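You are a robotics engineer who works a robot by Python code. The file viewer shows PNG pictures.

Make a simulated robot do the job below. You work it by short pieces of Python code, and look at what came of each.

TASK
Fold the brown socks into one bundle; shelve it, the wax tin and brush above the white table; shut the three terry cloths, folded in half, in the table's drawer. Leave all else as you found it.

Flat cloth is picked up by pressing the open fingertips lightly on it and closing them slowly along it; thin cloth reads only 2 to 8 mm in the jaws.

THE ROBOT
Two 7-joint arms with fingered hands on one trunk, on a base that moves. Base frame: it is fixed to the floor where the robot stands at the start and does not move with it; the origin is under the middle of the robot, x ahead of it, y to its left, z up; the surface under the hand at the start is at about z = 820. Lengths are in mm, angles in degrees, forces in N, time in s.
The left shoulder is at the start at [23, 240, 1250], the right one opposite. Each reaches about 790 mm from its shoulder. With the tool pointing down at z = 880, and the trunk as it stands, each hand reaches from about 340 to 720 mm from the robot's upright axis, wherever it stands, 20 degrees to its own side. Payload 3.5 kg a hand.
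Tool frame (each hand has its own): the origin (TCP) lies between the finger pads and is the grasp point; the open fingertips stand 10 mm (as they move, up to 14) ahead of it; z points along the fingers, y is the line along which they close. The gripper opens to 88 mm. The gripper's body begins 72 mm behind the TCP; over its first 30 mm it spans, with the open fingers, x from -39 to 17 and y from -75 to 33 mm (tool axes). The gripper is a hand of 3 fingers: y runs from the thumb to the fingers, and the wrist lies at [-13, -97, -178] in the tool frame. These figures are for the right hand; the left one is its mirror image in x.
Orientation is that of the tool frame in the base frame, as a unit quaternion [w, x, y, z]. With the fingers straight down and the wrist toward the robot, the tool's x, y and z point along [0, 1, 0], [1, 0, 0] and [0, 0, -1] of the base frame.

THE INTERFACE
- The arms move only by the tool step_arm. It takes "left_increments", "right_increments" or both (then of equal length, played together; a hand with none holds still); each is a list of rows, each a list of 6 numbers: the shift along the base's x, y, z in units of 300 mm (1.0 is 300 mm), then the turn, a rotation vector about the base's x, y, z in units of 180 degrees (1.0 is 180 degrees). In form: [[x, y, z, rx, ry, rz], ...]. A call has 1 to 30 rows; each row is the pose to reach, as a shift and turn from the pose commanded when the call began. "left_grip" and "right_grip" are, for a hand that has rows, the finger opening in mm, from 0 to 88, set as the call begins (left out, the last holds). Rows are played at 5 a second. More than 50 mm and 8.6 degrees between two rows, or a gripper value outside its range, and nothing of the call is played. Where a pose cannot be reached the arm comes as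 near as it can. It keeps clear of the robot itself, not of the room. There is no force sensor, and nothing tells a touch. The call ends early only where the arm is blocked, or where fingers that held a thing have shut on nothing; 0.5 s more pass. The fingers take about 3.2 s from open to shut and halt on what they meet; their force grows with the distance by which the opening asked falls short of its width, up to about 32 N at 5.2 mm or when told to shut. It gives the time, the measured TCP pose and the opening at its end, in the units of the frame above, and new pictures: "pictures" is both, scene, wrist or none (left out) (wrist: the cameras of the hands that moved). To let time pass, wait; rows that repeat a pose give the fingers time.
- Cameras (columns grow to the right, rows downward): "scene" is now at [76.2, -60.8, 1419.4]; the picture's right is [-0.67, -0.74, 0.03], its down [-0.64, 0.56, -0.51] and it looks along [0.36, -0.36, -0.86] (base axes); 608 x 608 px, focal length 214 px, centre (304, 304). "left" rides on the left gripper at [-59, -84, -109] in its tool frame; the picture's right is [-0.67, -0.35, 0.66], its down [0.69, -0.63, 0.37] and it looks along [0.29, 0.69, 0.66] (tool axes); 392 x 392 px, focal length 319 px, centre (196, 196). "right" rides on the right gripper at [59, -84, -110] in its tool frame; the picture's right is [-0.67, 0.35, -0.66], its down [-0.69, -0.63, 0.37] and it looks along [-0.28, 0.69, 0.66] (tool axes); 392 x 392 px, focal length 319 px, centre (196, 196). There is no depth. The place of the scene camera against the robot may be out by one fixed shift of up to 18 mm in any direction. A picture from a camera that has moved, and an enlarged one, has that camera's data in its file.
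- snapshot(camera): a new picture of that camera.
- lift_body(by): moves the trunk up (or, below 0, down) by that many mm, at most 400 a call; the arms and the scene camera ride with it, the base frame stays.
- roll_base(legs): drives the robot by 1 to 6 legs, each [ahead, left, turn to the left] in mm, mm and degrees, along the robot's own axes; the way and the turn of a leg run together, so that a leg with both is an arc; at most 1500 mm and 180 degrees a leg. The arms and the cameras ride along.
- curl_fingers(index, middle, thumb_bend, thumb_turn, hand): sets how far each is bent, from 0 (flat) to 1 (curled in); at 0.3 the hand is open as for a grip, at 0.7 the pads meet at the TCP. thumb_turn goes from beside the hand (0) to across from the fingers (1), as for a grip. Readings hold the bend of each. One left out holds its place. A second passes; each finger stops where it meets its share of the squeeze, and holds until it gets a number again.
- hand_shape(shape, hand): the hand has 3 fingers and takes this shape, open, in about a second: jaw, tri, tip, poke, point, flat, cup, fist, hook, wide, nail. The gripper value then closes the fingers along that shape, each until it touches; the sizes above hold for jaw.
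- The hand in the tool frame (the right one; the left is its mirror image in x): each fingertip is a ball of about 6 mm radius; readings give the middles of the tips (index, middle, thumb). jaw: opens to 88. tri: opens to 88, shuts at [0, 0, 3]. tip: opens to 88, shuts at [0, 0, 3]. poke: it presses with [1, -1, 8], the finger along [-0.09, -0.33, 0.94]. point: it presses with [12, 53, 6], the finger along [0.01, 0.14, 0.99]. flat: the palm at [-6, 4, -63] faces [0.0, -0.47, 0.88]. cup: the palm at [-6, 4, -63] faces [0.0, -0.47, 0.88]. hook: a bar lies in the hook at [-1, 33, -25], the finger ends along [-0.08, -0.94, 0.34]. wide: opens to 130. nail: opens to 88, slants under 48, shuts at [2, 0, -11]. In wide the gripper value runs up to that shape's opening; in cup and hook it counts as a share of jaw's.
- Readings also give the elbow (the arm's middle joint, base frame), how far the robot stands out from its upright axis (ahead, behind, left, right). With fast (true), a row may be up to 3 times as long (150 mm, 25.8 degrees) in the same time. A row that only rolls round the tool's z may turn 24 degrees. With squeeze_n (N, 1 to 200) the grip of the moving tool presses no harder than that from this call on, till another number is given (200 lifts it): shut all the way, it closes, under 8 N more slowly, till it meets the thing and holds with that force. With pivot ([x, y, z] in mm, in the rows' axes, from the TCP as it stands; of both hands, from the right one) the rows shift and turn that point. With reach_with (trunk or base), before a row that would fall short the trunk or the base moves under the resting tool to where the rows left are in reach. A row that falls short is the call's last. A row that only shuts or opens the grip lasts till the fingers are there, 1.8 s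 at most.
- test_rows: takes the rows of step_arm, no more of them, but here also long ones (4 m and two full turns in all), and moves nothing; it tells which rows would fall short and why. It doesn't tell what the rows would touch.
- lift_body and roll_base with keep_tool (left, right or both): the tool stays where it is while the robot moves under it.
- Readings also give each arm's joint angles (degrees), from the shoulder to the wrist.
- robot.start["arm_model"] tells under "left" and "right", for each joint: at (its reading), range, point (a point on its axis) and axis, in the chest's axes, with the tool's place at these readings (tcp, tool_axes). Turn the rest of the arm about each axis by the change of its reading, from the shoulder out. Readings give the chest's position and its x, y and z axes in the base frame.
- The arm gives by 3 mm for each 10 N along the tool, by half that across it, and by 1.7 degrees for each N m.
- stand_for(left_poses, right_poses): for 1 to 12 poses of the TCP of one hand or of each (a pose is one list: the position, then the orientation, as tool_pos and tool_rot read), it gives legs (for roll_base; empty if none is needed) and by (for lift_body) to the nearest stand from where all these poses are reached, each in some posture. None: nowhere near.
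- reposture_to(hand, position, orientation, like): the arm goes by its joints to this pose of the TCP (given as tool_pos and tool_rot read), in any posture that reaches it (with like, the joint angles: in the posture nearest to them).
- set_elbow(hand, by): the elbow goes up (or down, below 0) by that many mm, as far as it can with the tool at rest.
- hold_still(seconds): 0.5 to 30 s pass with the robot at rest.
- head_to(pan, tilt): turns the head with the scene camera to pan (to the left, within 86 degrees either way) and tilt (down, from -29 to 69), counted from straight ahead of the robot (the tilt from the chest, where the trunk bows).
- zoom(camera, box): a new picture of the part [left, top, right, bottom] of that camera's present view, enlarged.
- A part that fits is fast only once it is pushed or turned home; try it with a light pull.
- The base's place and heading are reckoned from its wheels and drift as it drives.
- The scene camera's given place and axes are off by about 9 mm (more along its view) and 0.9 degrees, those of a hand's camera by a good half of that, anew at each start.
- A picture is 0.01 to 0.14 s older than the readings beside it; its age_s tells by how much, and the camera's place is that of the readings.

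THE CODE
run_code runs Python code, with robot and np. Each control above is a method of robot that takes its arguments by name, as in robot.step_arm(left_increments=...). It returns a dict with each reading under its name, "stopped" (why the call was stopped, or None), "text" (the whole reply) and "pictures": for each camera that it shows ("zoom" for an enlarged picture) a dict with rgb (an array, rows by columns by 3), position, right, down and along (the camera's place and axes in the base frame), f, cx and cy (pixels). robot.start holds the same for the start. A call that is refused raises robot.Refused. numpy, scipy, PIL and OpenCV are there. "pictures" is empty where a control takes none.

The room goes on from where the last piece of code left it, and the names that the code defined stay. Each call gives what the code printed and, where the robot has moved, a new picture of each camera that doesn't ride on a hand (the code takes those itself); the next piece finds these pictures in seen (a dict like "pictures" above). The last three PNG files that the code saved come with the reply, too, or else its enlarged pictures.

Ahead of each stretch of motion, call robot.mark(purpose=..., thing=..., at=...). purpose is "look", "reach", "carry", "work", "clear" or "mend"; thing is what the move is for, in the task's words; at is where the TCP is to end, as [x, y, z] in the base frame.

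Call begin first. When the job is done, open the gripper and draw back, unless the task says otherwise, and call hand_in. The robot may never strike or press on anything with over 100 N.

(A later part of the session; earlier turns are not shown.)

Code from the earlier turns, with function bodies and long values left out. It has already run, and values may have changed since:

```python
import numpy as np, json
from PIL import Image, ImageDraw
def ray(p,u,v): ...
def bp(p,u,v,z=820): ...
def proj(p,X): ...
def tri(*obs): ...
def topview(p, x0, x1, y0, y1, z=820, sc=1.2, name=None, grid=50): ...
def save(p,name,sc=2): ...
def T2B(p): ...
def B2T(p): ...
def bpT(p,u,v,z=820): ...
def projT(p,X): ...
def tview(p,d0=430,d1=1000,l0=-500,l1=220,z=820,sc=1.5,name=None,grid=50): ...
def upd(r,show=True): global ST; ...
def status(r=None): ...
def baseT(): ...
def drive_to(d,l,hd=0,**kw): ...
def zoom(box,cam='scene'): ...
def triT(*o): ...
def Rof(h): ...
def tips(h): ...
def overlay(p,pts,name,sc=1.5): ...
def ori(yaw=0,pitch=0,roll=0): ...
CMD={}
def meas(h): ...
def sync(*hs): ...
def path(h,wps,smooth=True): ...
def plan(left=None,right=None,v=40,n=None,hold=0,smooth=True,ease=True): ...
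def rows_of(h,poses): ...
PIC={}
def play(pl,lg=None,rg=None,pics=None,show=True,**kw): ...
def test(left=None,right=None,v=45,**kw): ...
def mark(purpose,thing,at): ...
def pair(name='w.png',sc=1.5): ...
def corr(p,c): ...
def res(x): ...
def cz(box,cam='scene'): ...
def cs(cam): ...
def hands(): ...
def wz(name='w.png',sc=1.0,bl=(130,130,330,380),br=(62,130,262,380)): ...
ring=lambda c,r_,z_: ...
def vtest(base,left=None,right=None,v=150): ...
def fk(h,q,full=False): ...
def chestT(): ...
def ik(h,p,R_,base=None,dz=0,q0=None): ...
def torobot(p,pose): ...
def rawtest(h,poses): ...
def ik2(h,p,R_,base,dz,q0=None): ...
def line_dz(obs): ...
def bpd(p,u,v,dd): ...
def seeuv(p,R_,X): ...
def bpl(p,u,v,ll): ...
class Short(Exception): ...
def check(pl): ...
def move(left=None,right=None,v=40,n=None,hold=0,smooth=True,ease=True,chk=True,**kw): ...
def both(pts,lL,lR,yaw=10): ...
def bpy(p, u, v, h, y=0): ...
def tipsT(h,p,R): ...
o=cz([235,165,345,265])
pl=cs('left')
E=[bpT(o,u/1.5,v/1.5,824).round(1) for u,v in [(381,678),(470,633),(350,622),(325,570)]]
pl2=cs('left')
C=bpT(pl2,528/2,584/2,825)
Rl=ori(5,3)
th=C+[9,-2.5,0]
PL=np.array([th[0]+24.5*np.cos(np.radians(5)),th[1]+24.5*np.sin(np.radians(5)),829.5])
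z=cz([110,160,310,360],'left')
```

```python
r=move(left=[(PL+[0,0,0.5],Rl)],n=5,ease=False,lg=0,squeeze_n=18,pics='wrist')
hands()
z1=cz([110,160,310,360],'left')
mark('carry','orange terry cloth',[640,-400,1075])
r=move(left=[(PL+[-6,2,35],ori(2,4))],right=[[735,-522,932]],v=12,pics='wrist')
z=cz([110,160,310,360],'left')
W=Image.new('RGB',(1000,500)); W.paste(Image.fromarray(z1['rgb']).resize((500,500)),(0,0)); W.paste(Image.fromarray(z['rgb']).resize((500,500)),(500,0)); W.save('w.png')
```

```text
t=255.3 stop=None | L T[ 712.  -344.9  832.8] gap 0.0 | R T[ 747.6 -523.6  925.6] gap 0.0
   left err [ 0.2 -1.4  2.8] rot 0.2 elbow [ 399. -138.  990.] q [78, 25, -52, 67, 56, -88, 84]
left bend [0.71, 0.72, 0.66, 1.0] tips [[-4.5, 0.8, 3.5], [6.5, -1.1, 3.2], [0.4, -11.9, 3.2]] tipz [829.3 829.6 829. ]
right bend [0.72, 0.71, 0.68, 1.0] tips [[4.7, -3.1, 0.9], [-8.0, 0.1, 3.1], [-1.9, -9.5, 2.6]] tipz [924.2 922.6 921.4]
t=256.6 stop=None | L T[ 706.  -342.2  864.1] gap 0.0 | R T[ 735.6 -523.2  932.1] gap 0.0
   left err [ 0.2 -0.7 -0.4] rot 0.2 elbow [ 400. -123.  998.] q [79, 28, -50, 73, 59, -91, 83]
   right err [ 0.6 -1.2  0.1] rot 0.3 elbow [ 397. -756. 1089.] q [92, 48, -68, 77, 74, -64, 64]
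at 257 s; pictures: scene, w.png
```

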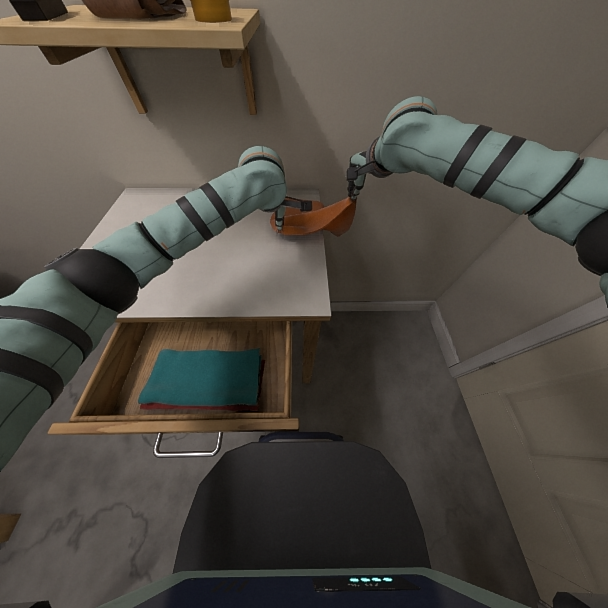

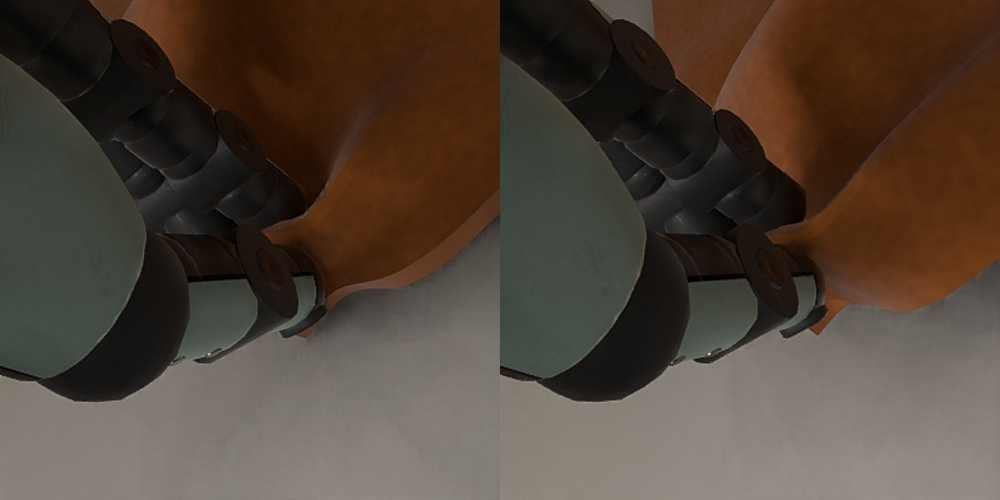

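```python
L=[([688,-328,935],ori(-4,7)),([655,-312,1015],ori(-9,10)),([630,-306,1066],ori(-10,10))]
Rr_=[([702,-514,965],ori(12,10)),([660,-501,1022],ori(10,10)),([630,-496,1066],ori(10,10))]
pl=plan(L,Rr_,v=22)
print([round(float(np.linalg.norm(a[0]-b[0]))) for a,b in zip(pl['left'],pl['right'])])
r=move(left=L,right=Rr_,v=22,pics='wrist')
pair()
o=cz([220,90,390,260]); save(o,'z.png',1.3)
```

```text
[193, 191, 189, 188, 188, 187, 188, 188, 189, 189, 190, 190]
t=259.7 stop=None | L T[ 629.9 -306.4 1066.4] gap 0.0 | R T[ 629.9 -497.2 1065.8] gap 0.0
   left err [-0.1 -0.4  0.4] rot 0.1 elbow [ 391.  -46. 1089.] q [89, 47, -40, 100, 88, -110, 85]
   right err [-0.1 -1.2 -0.2] rot 0.1 elbow [ 373. -783. 1174.] q [106, 58, -67, 101, 91, -88, 87]
at 260 s; pictures: scene, w.png, z.png
```

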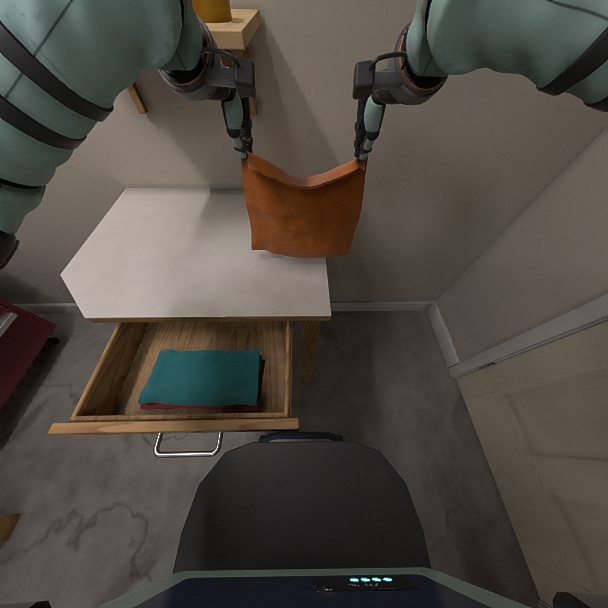

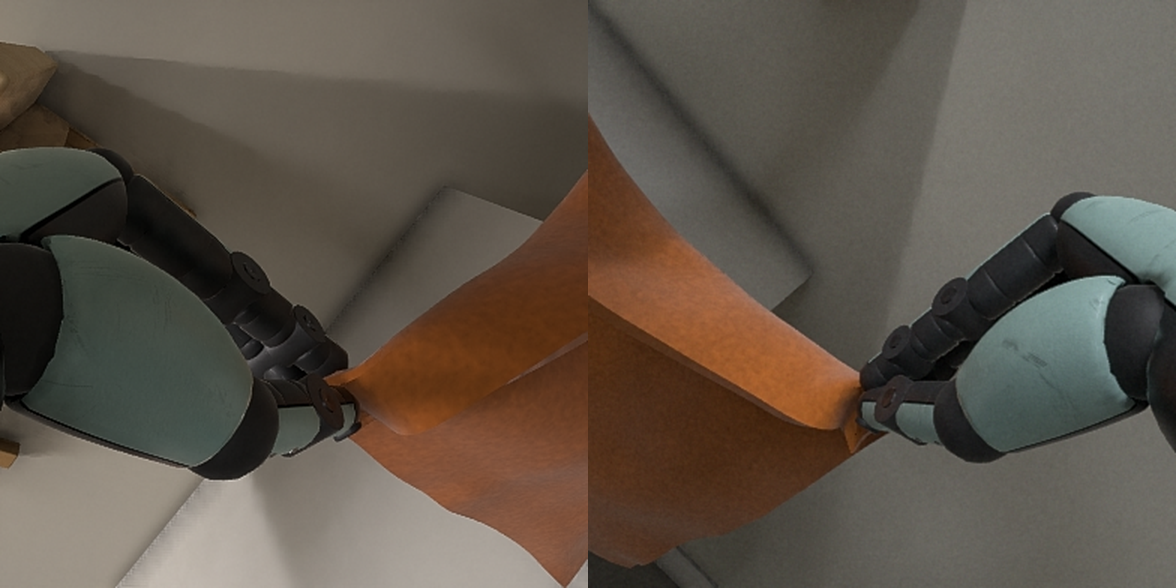

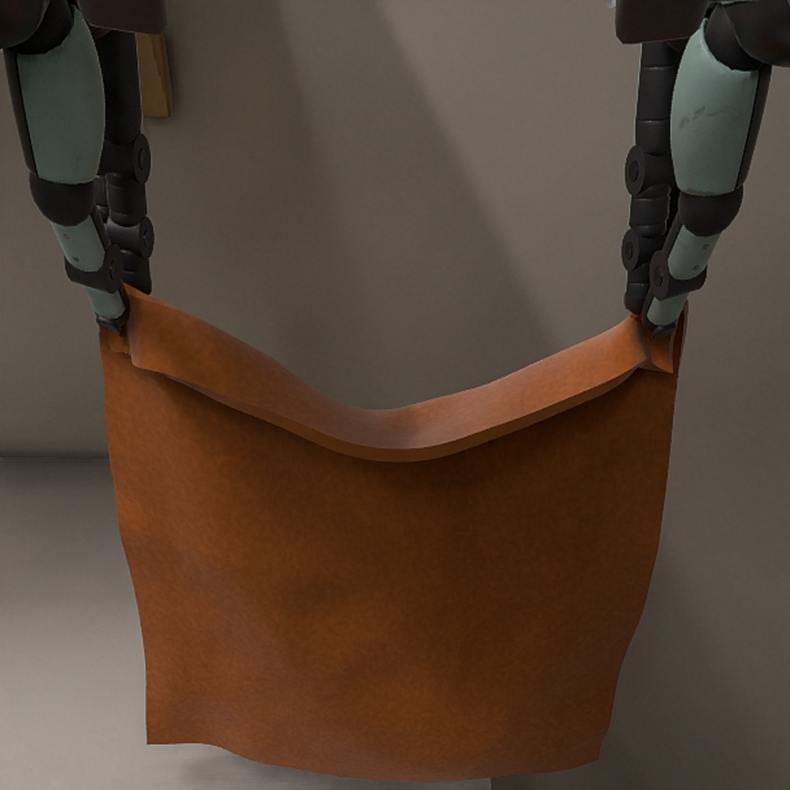

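```python
pl=cs('left');pr=cs('right')
print('BL',triT((o,147/1.3,743/1.3),(pl,566/1.5,588/1.5)))
print('BR',triT((o,600/1.3,760/1.3),(pr,(640-588)/1.5,565/1.5)))
def ray_d(p,u,v,d):
    a=bpT(p,u,v,800);b=bpT(p,u,v,1000);t=(d-a[0])/(b[0]-a[0]);return (a+t*(b-a)).round()
for d in (610,630,650):
    print(d,[ray_d(o,u/1.3,v/1.3,d) for u,v in [(385,410),(385,455),(400,782),(147,743),(600,760),(100,335),(688,305)]])
```

```text
BL (array([ 615.8, -277.4,  857.3]), 1.1)
BR (array([ 631.9, -525.7,  831.9]), 0.3)
610 [array([ 610., -404., 1033.]), array([ 610., -404., 1015.]), array([ 610., -413.,  836.]), array([ 610., -280.,  863.]), array([ 610., -519.,  853.]), array([ 610., -303., 1058.]), array([ 610., -510., 1069.])]
630 [array([ 630., -404., 1022.]), array([ 630., -404., 1004.]), array([ 630., -413.,  815.]), array([ 630., -274.,  844.]), array([ 630., -525.,  834.]), array([ 630., -297., 1049.]), array([ 630., -515., 1060.])]
650 [array([ 650., -404., 1012.]), array([ 650., -404.,  993.]), array([ 650., -414.,  795.]), array([ 650., -267.,  825.]), array([ 650., -531.,  814.]), array([ 650., -292., 1039.]), array([ 650., -520., 1052.])]
at 263 s; pictures: none, as the robot has not moved
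```

```python
mark('carry','orange terry cloth',[640,-180,1075])
r=move(left=[[645,-297,1076]],right=[[645,-505,1076]],v=10)
o=cz([220,80,390,270]); save(o,'z.png',1.0)
drive_to(-105,-186); sync()
print(meas('left')[0],meas('right')[0])
o=cz([220,80,390,270]); save(o,'z2.png',1.3)
```

```text
t=264.2 stop=None | L T[ 645.1 -297.8 1075.9] gap 0.0 | R T[ 645.  -505.3 1075.8] gap 0.0
   left err [ 0.1 -0.8 -0.1] rot 0.1 elbow [ 392.  -49. 1093.] q [90, 47, -39, 96, 88, -109, 81]
   right err [ 0.  -0.3 -0.2] rot 0.2 elbow [ 374. -781. 1175.] q [107, 58, -66, 96, 92, -87, 82]
t=266.5 stop=None | L T[ 523.8  -82.4 1075.2] gap 0.0 | R T[ 523.  -291.3 1074.1] gap 0.0
base T [-103.  -184.8    0.1]
[ 523.8   -82.36 1075.2 ] [ 523.04 -291.31 1074.1 ]
at 267 s; pictures: scene, z.png, z2.png
```

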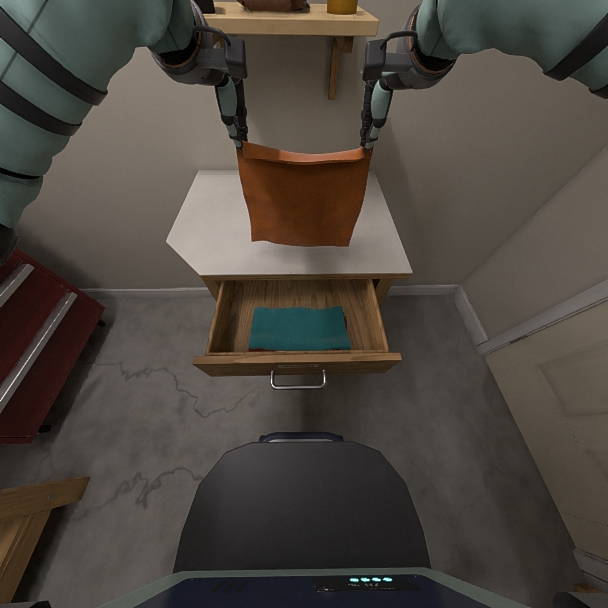

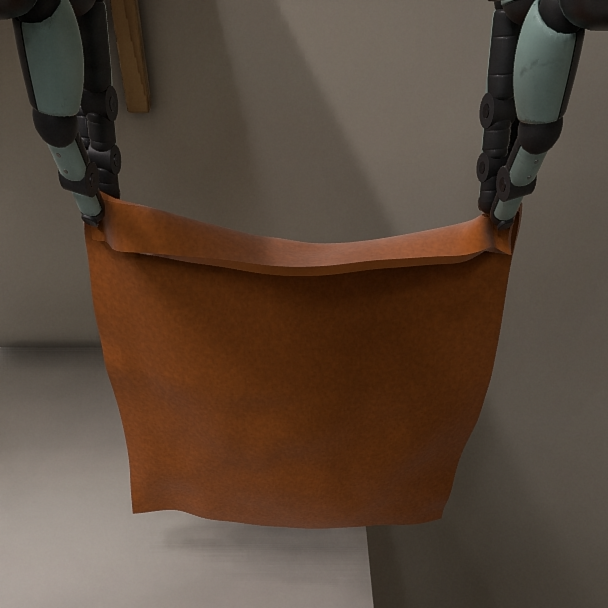

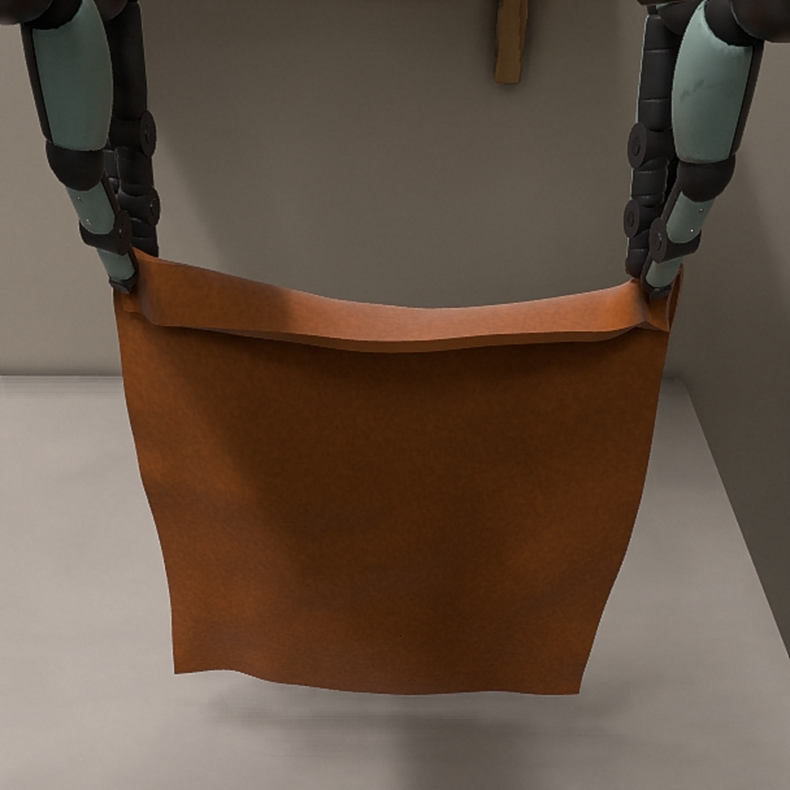

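```python
for d in (510,520,530):
    print(d,[ray_d(o,u/1.3,v/1.3,d) for u,v in [(175,673),(400,694),(579,694)]])
lL,lR=-78,-286
mark('work','orange terry cloth, fold in half',[520,-182,925])
r=move(**both([(600,1075,13),(652,1068,14),(640,1046,14),(600,1008,13),(555,965,11),(518,925,10)],lL,lR,10),v=20,pics='wrist')
pair()
o=cz([225,150,385,300]); save(o,'z.png',1.4)
```

```text
510 [array([510., -64., 868.]), array([ 510., -197.,  852.]), array([ 510., -306.,  852.])]
520 [array([520., -61., 859.]), array([ 520., -198.,  842.]), array([ 520., -309.,  843.])]
530 [array([530., -58., 850.]), array([ 530., -198.,  833.]), array([ 530., -312.,  834.])]
t=271.5 stop=None | L T[516.2 -74.6 926.9] gap 0.0 | R T[ 516.  -283.3  926.5] gap 0.0
   left err [-1.8  3.4  1.9] rot 0.2 elbow [244. 191. 997.] q [70, 45, -41, 104, 66, -96, 79]
   right err [-2.   2.7  1.5] rot 0.5 elbow [ 256. -571. 1094.] q [90, 55, -70, 104, 70, -79, 90]
at 272 s; pictures: scene, w.png, z.png
```

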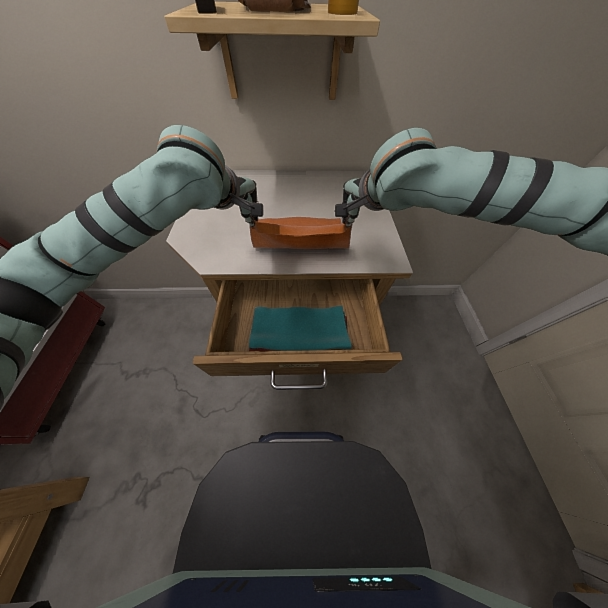

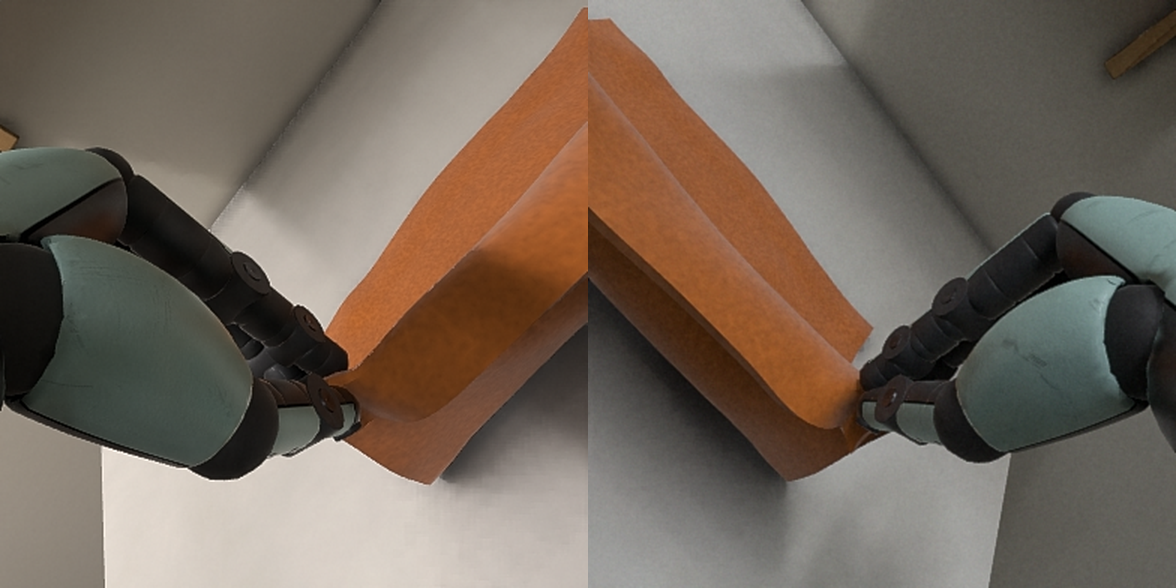

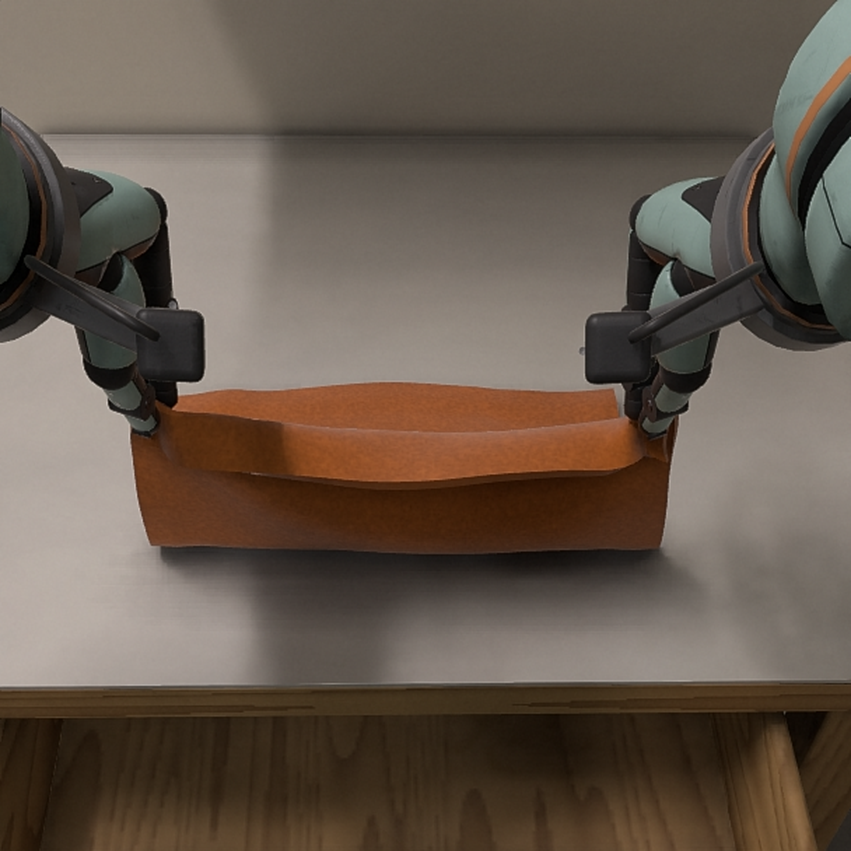

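```python
pl=cs('left');pr=cs('right')
print([bpT(o,u/1.4,v/1.4,825).round() for u,v in [(180,396),(240,390),(400,382),(520,391),(612,389)]])
print([bpT(pr,(u-588)/1.5,v/1.5,825).round() for u,v in [(873,328),(750,170),(610,18)]])
print([bpT(pl,u/1.5,v/1.5,825).round() for u,v in [(585,8),(432,185),(345,300)]])
print(triT((o,152/1.4,545/1.4),(pl,432/1.5,484/1.5)),triT((o,660/1.4,549/1.4),(pr,(788-588)/1.5,481/1.5)))
print(baseT())
```

```text
[array([653., -55., 825.]), array([659., -88., 825.]), array([ 667., -179.,  825.]), array([ 660., -247.,  825.]), array([ 662., -299.,  825.])]
[array([ 661., -299.,  825.]), array([ 665., -168.,  825.]), array([652., -54., 825.])]
[array([ 655., -300.,  825.]), array([ 660., -172.,  825.]), array([654., -82., 825.])]
(array([518.1, -58.6, 840.4]), 0.7) (array([ 538. , -312.6,  820.5]), 0.6)
(np.float64(-102.91125691993926), np.float64(-185.0725349671265), np.float64(0.10000000000000142))
at 272 s; pictures: none, as the robot has not moved
```

```python
mark('work','orange terry cloth, fold in half',[623,-179,848])
L=[([d_-3*k/3,-75,z_],ori(-10,p_)) for k,(d_,z_,p_) in enumerate([(550,915,10),(585,892,10),(610,866,10),(623,848,10)])]
Rr_=[([d_+3*k/3,-282,z_],ori(10,p_)) for k,(d_,z_,p_) in enumerate([(550,915,10),(585,892,10),(610,866,10),(623,848,10)])]
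sync()
r=move(left=L,right=Rr_,v=14,pics='wrist')
pair()
o=cz([235,180,365,290]); save(o,'z.png',1.5)
```

```text
t=274.6 stop=None | L T[619.5 -75.1 848.1] gap 0.0 | R T[ 626.4 -281.9  847.7] gap 0.0
   left err [-0.5 -0.1  0.1] rot 0.3 elbow [263. 130. 982.] q [73, 33, -45, 69, 54, -69, 56]
   right err [ 0.4  0.1 -0.3] rot 0.5 elbow [ 281. -501. 1045.] q [87, 38, -72, 66, 63, -56, 66]
at 275 s; pictures: scene, w.png, z.png
```

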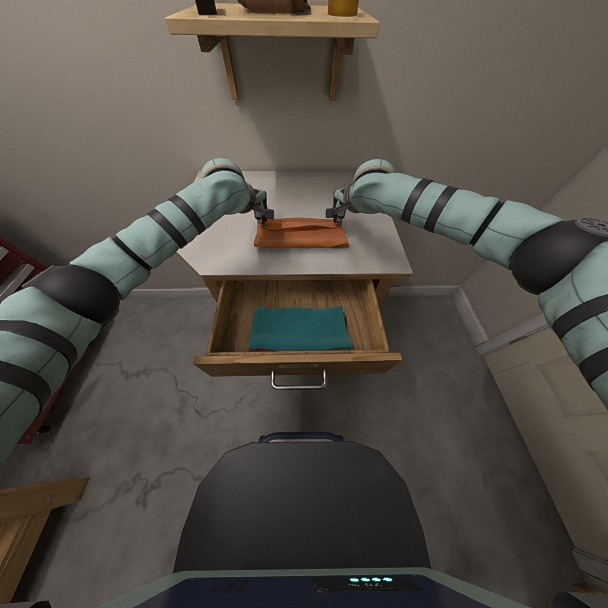

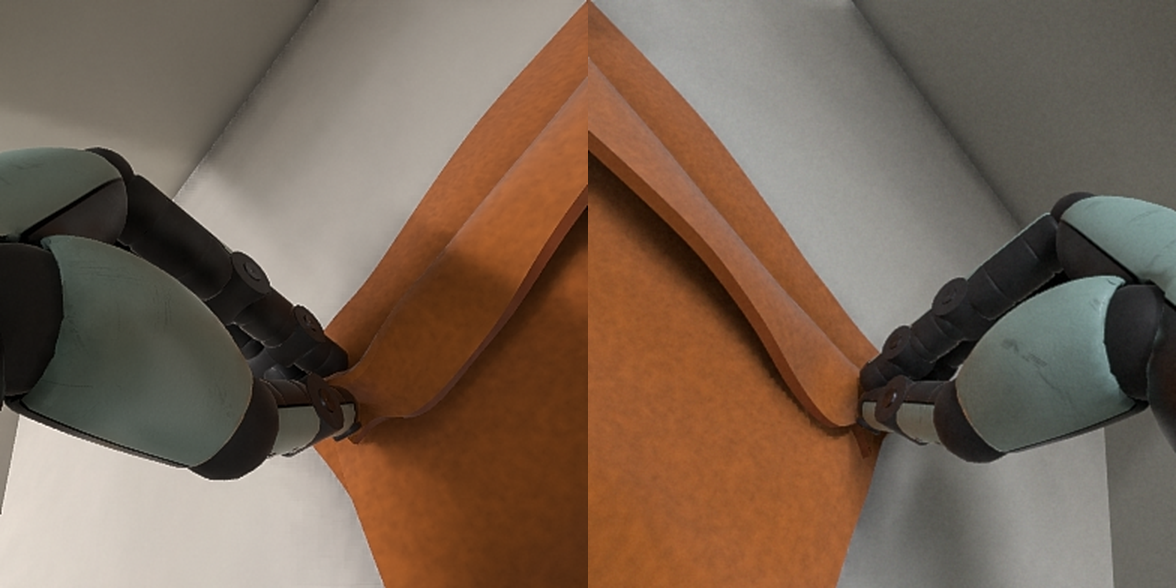

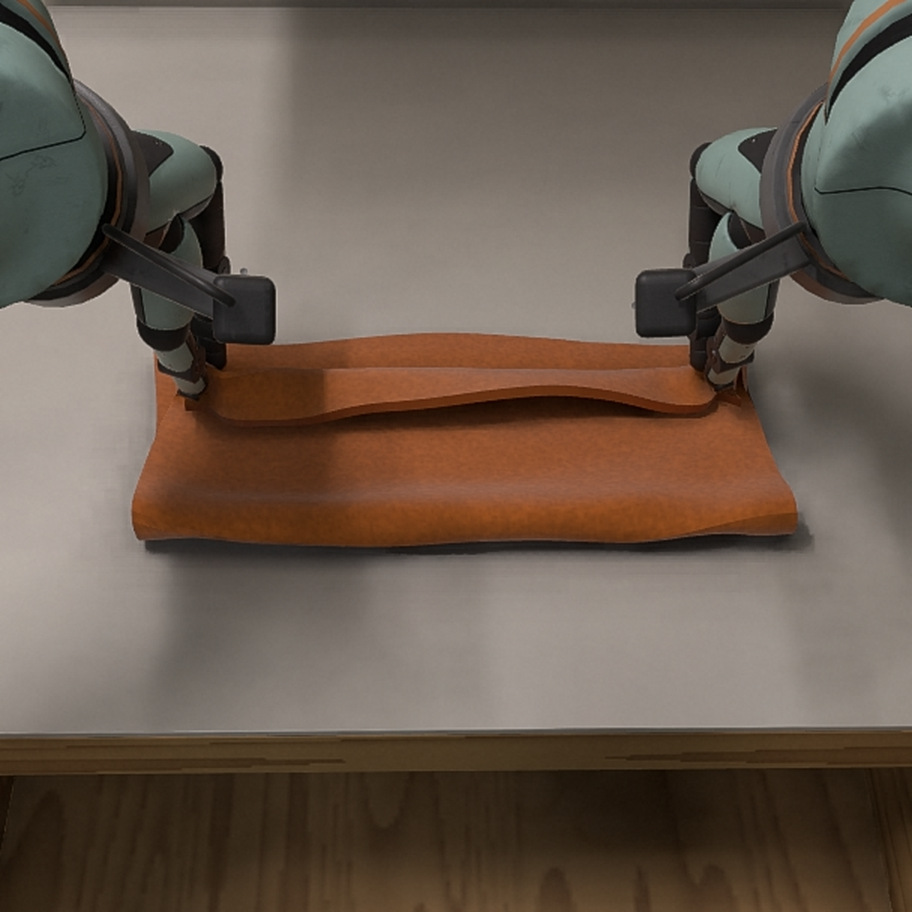

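```python
mark('clear','orange terry cloth',[615,-179,900])
r=move(left=[[632,-77,858]],right=[[638,-280,858]],n=4,ease=False,lg=44,rg=44)
r=move(left=[[634,-80,880],([612,-88,902],ori(-7,8))],right=[[640,-277,880],([614,-270,902],ori(7,8))],v=18,lg=50,rg=50,pics='wrist')
pair()
o=cz([235,180,365,290]); save(o,'z.png',1.5)
```

```text
t=276.5 stop=None | L T[632.2 -77.5 857.2] gap 43.3 | R T[ 638.4 -279.5  857.8] gap 44.1
   left err [ 0.2 -0.5 -0.8] rot 0.2 elbow [269. 118. 990.] q [76, 32, -44, 65, 55, -68, 54]
   right err [ 0.4  0.5 -0.2] rot 0.5 elbow [ 284. -490. 1050.] q [88, 36, -71, 62, 65, -55, 63]
t=277.8 stop=None | L T[611.7 -88.4 901.8] gap 49.4 | R T[ 613.3 -269.7  901.5] gap 48.3
   left err [-0.3 -0.4 -0.2] rot 0.3 elbow [ 275.  122. 1009.] q [79, 33, -44, 72, 60, -82, 64]
   right err [-0.7  0.3 -0.5] rot 0.4 elbow [ 285. -499. 1074.] q [92, 39, -70, 71, 70, -68, 73]
at 278 s; pictures: scene, w.png, z.png
```

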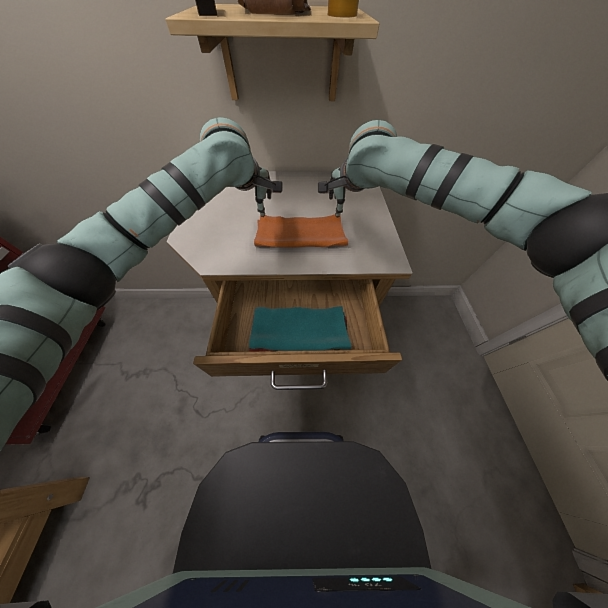

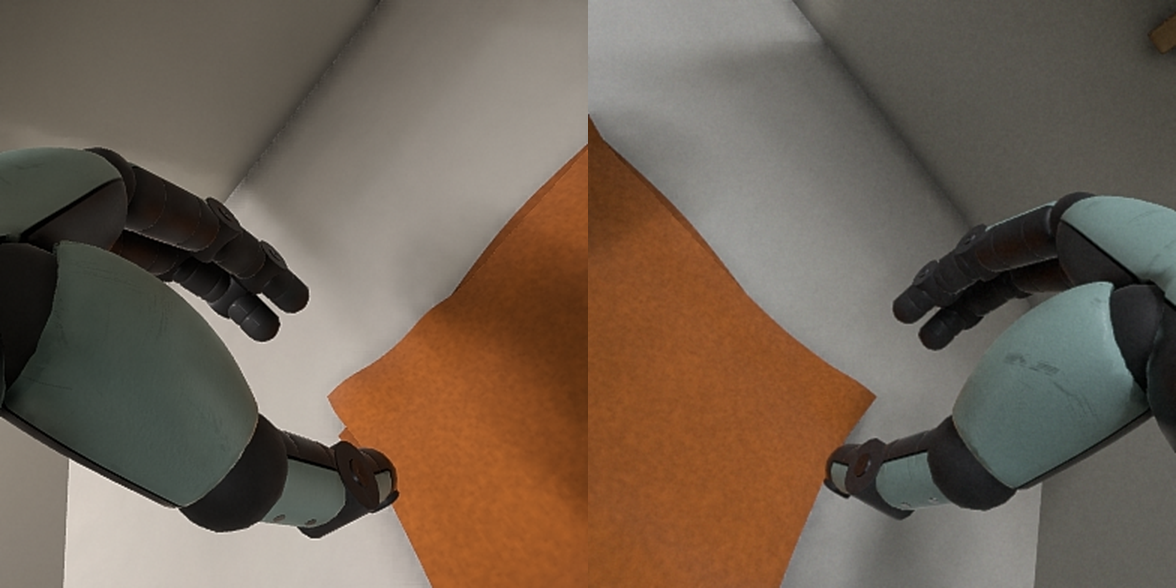

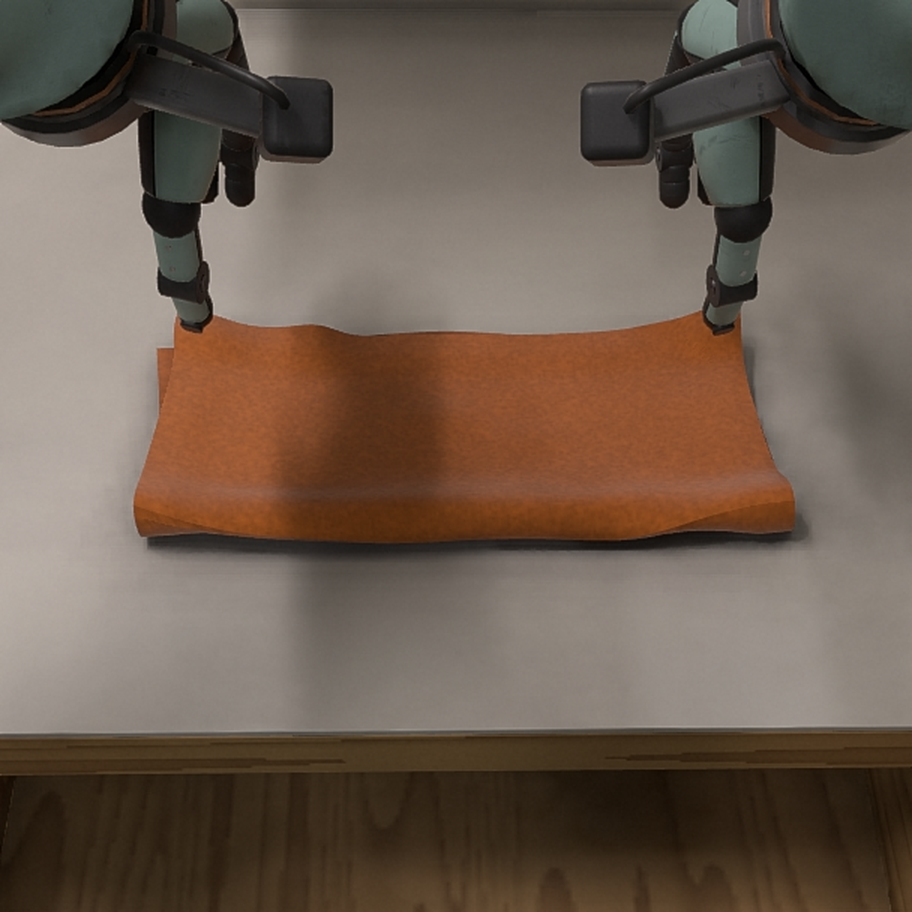

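```python
F=[bpT(o,u/1.5,v/1.5,829).round(1) for u,v in [(140,535),(240,537),(400,543),(690,533),(793,532)]];print(F)
print([bpT(o,u/1.5,v/1.5,829).round(1) for u,v in [(178,316),(158,349),(450,333),(740,312)]])
dL,dR=F[1][0]+23,F[3][0]+23; lc=(F[0][1]+F[-1][1])/2; print(dL,dR,lc)
mark('reach','orange terry cloth, its fold',[dL,lc,832])
r=move(left=[[dL+15,lc+87,885],[dL,lc+87,858],[dL,lc+87,832]],right=[[dR+15,lc-87,885],[dR,lc-87,858],[dR,lc-87,832]],v=16,pics='wrist')
pair()
```

```text
[array([537., -58., 829.]), array([536.2, -96.4, 829. ]), array([ 533.4, -157.9,  829. ]), array([ 539.7, -269.5,  829. ]), array([ 540.6, -309.4,  829. ])]
[array([672. , -57.9, 829. ]), array([649.5, -51.9, 829. ]), array([ 661.5, -175.5,  829. ]), array([ 677.2, -301.4,  829. ])]
559.2 562.7 -183.7
t=279.8 stop=None | L T[557.7 -97.  834.5] gap 48.1 | R T[ 561.6 -270.3  834.3] gap 48.1
   left err [-1.5 -0.3  2.5] rot 0.3 elbow [250. 144. 960.] q [68, 34, -47, 86, 53, -83, 74]
   right err [-1.1  0.4  2.3] rot 0.4 elbow [ 272. -528. 1042.] q [85, 43, -74, 85, 59, -69, 86]
at 280 s; pictures: scene, w.png
```

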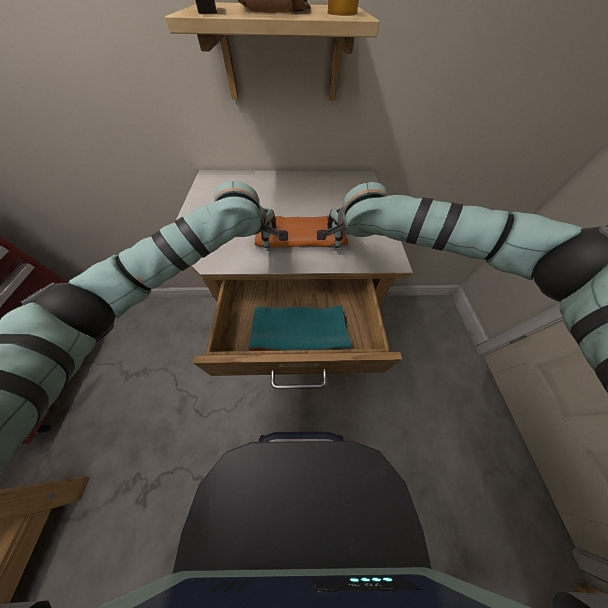

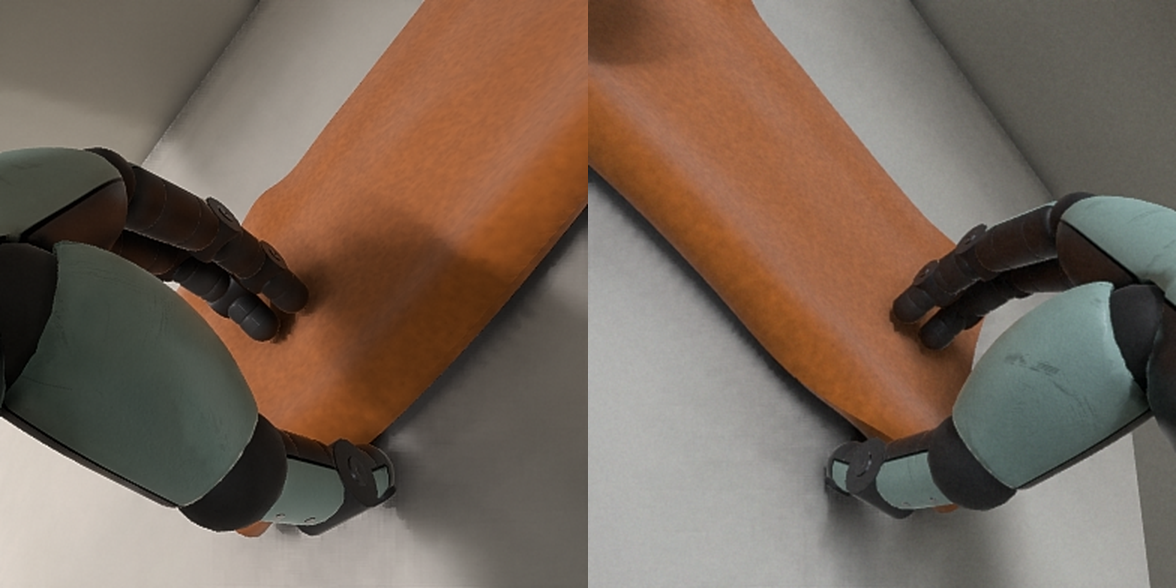

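```python
r=move(left=[[dL,lc+87,832.5]],right=[[dR,lc-87,832.5]],n=6,ease=False,lg=0,rg=0,squeeze_n=18)
hands()
mark('carry','orange terry cloth',[420,-181,845])
r=move(left=[[dL-5,lc+87,855],[540,lc+88,885]],right=[[dR-5,lc-87,855],[540,lc-86,885]],v=15,pics='wrist')
pair()
o=cz([235,180,365,290]); save(o,'z.png',1.5)
```

```text
t=283.3 stop=None | L T[558.6 -97.9 834.4] gap 1.5 | R T[ 562.2 -270.3  835.4] gap 0.0
   left err [-0.6 -1.2  1.9] rot 0.2 elbow [250. 144. 959.] q [68, 34, -47, 86, 52, -83, 74]
   right err [-0.5  0.4  2.9] rot 0.5 elbow [ 272. -528. 1042.] q [85, 43, -74, 85, 59, -69, 86]
left bend [0.72, 0.73, 0.56, 1.0] tips [[-5.0, -3.5, 2.0], [10.6, -3.6, 1.7], [-2.3, -19.9, 2.0]] tipz [831.9 832.2 829.6]
right bend [0.68, 0.71, 0.67, 1.0] tips [[6.5, 3.5, 3.6], [-7.4, 2.8, 3.9], [-0.3, -13.5, 3.4]] tipz [832.4 831.9 830. ]
t=284.8 stop=None | L T[540.  -96.5 885.3] gap 1.3 | R T[ 539.3 -268.9  884.8] gap 0.0
   left err [ 0.  -0.8  0.3] rot 0.3 elbow [254. 156. 981.] q [71, 38, -45, 94, 60, -93, 79]
   right err [-0.7  0.8 -0.2] rot 0.4 elbow [ 269. -543. 1073.] q [89, 48, -73, 94, 66, -76, 91]
at 285 s; pictures: scene, w.png, z.png
```

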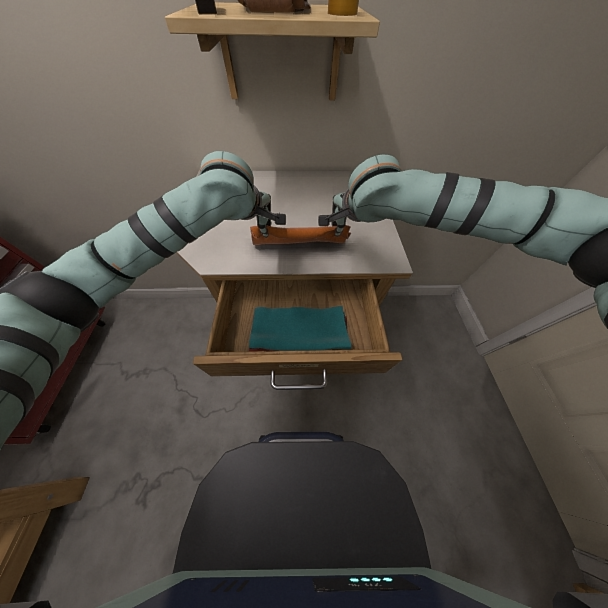

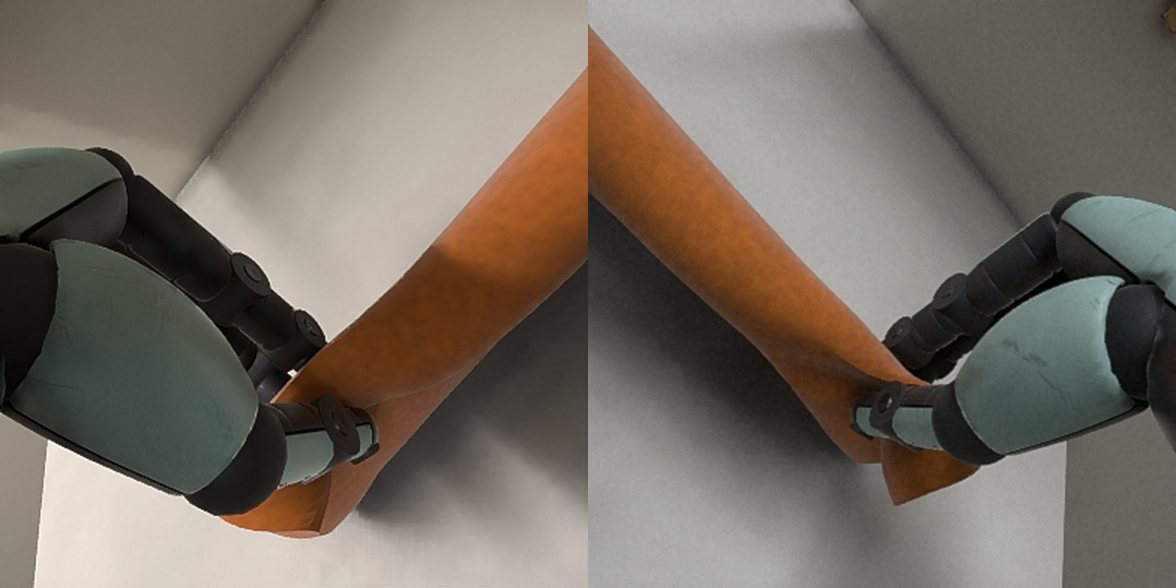

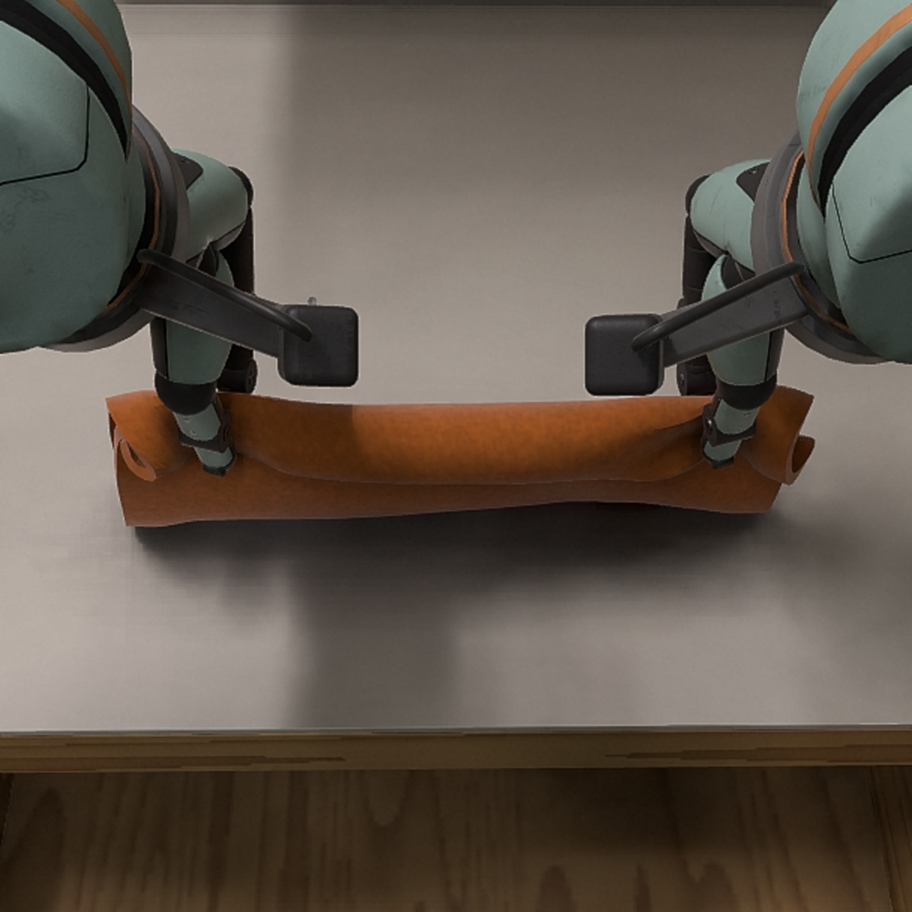

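```python
lL,lR=-95,-269
r=move(**both([(490,915,11),(410,908,20),(392,875,24),(420,838,27)],lL,lR,7),v=18,pics='wrist')
pair()
o=cz([220,240,380,400]); save(o,'z.png',1.5)
```

```text
t=288.3 stop=None | L T[419.5 -94.9 837.4] gap 1.1 | R T[ 418.8 -268.1  837.5] gap 0.0
   left err [-0.5  0.1 -0.6] rot 0.3 elbow [187. 215. 925.] q [53, 46, -58, 127, 27, -97, 104]
   right err [-1.2  0.9 -0.5] rot 0.3 elbow [ 239. -582. 1019.] q [76, 52, -83, 127, 32, -98, 128]
at 289 s; pictures: scene, w.png, z.png
```

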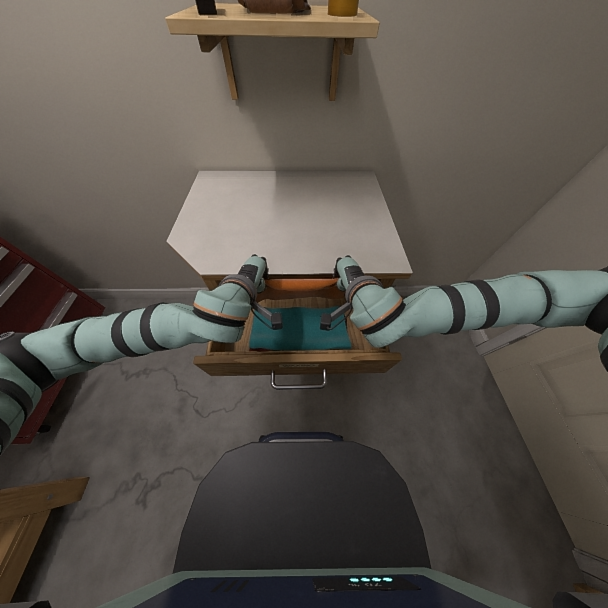

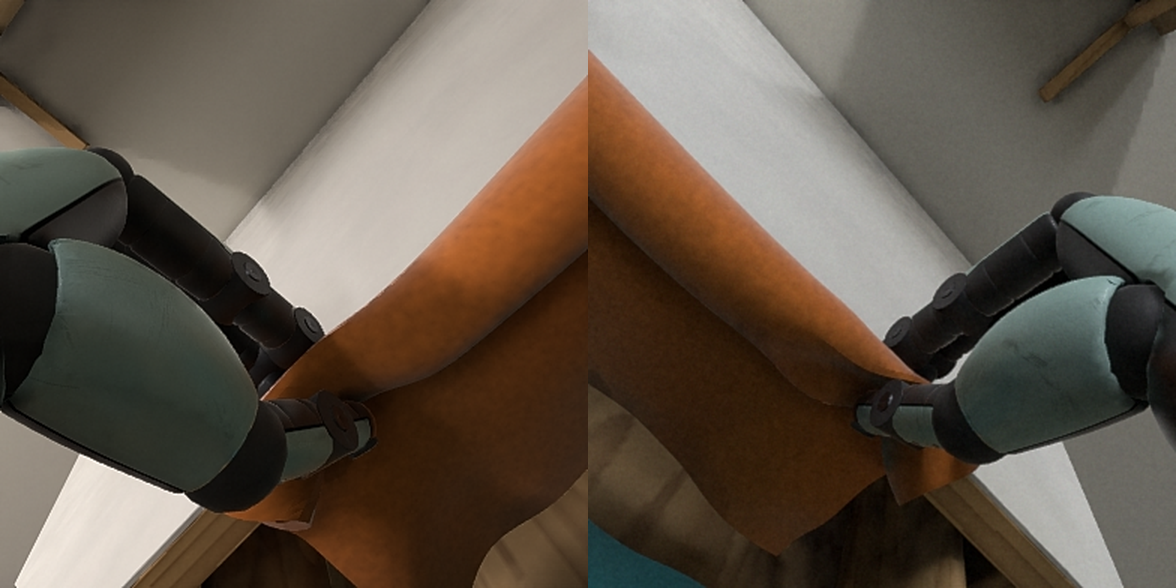

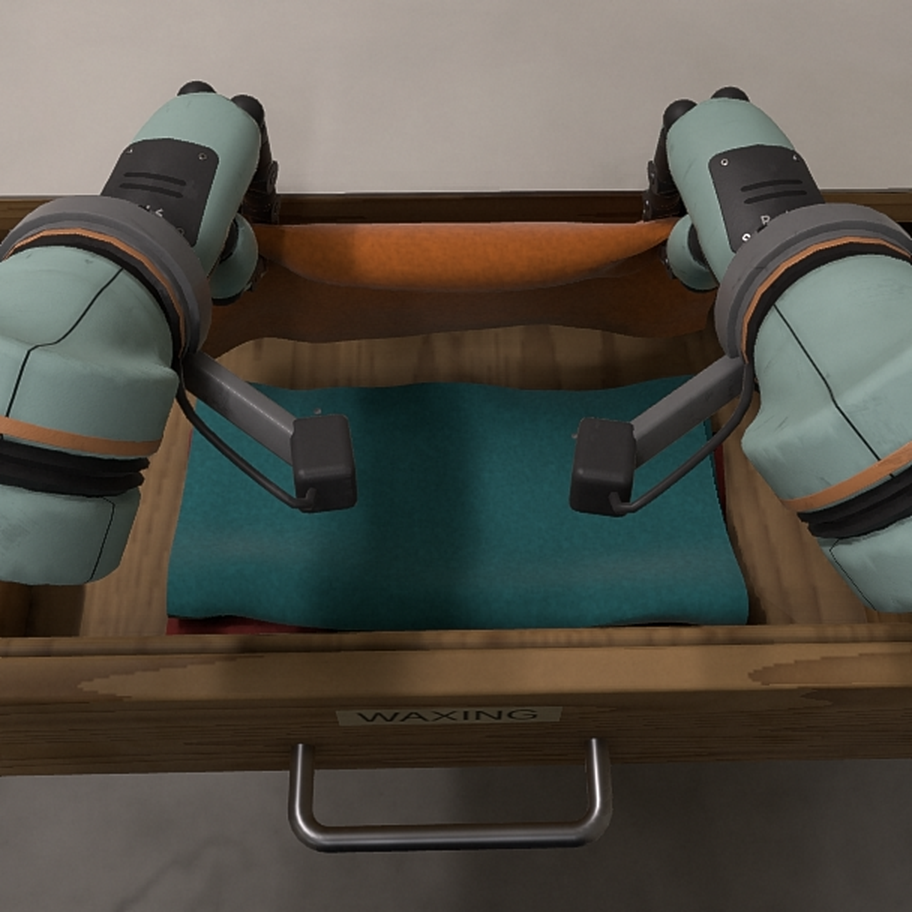

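```python
print(meas('left')[0],meas('right')[0],CMD['left'][0],CMD['right'][0])
mark('carry','orange terry cloth',[349,-182,749])
r=move(**both([(415,824,26),(397,805,23),(374,781,15),(359,763,7),(349,749,0)],lL,lR,7),v=15,pics='wrist')
pair()
o=cz([240,270,360,370]); save(o,'z.png',1.5)
```

```text
[419.46 -94.88 837.4 ] [ 418.8  -268.12  837.5 ] [420. -95. 838.] [ 420. -269.  838.]
t=292.3 stop=None | L T[348.2 -95.8 749.5] gap 0.2 | R T[ 348.4 -268.4  749. ] gap 0.0
   left err [-0.8 -0.8  0.5] rot 0.2 elbow [175. 204. 900.] q [49, 42, -57, 124, 51, -106, 104]
   right err [-0.6  0.6  0. ] rot 0.5 elbow [ 241. -572. 1004.] q [74, 49, -86, 124, 53, -93, 123]
at 292 s; pictures: scene, w.png, z.png
```

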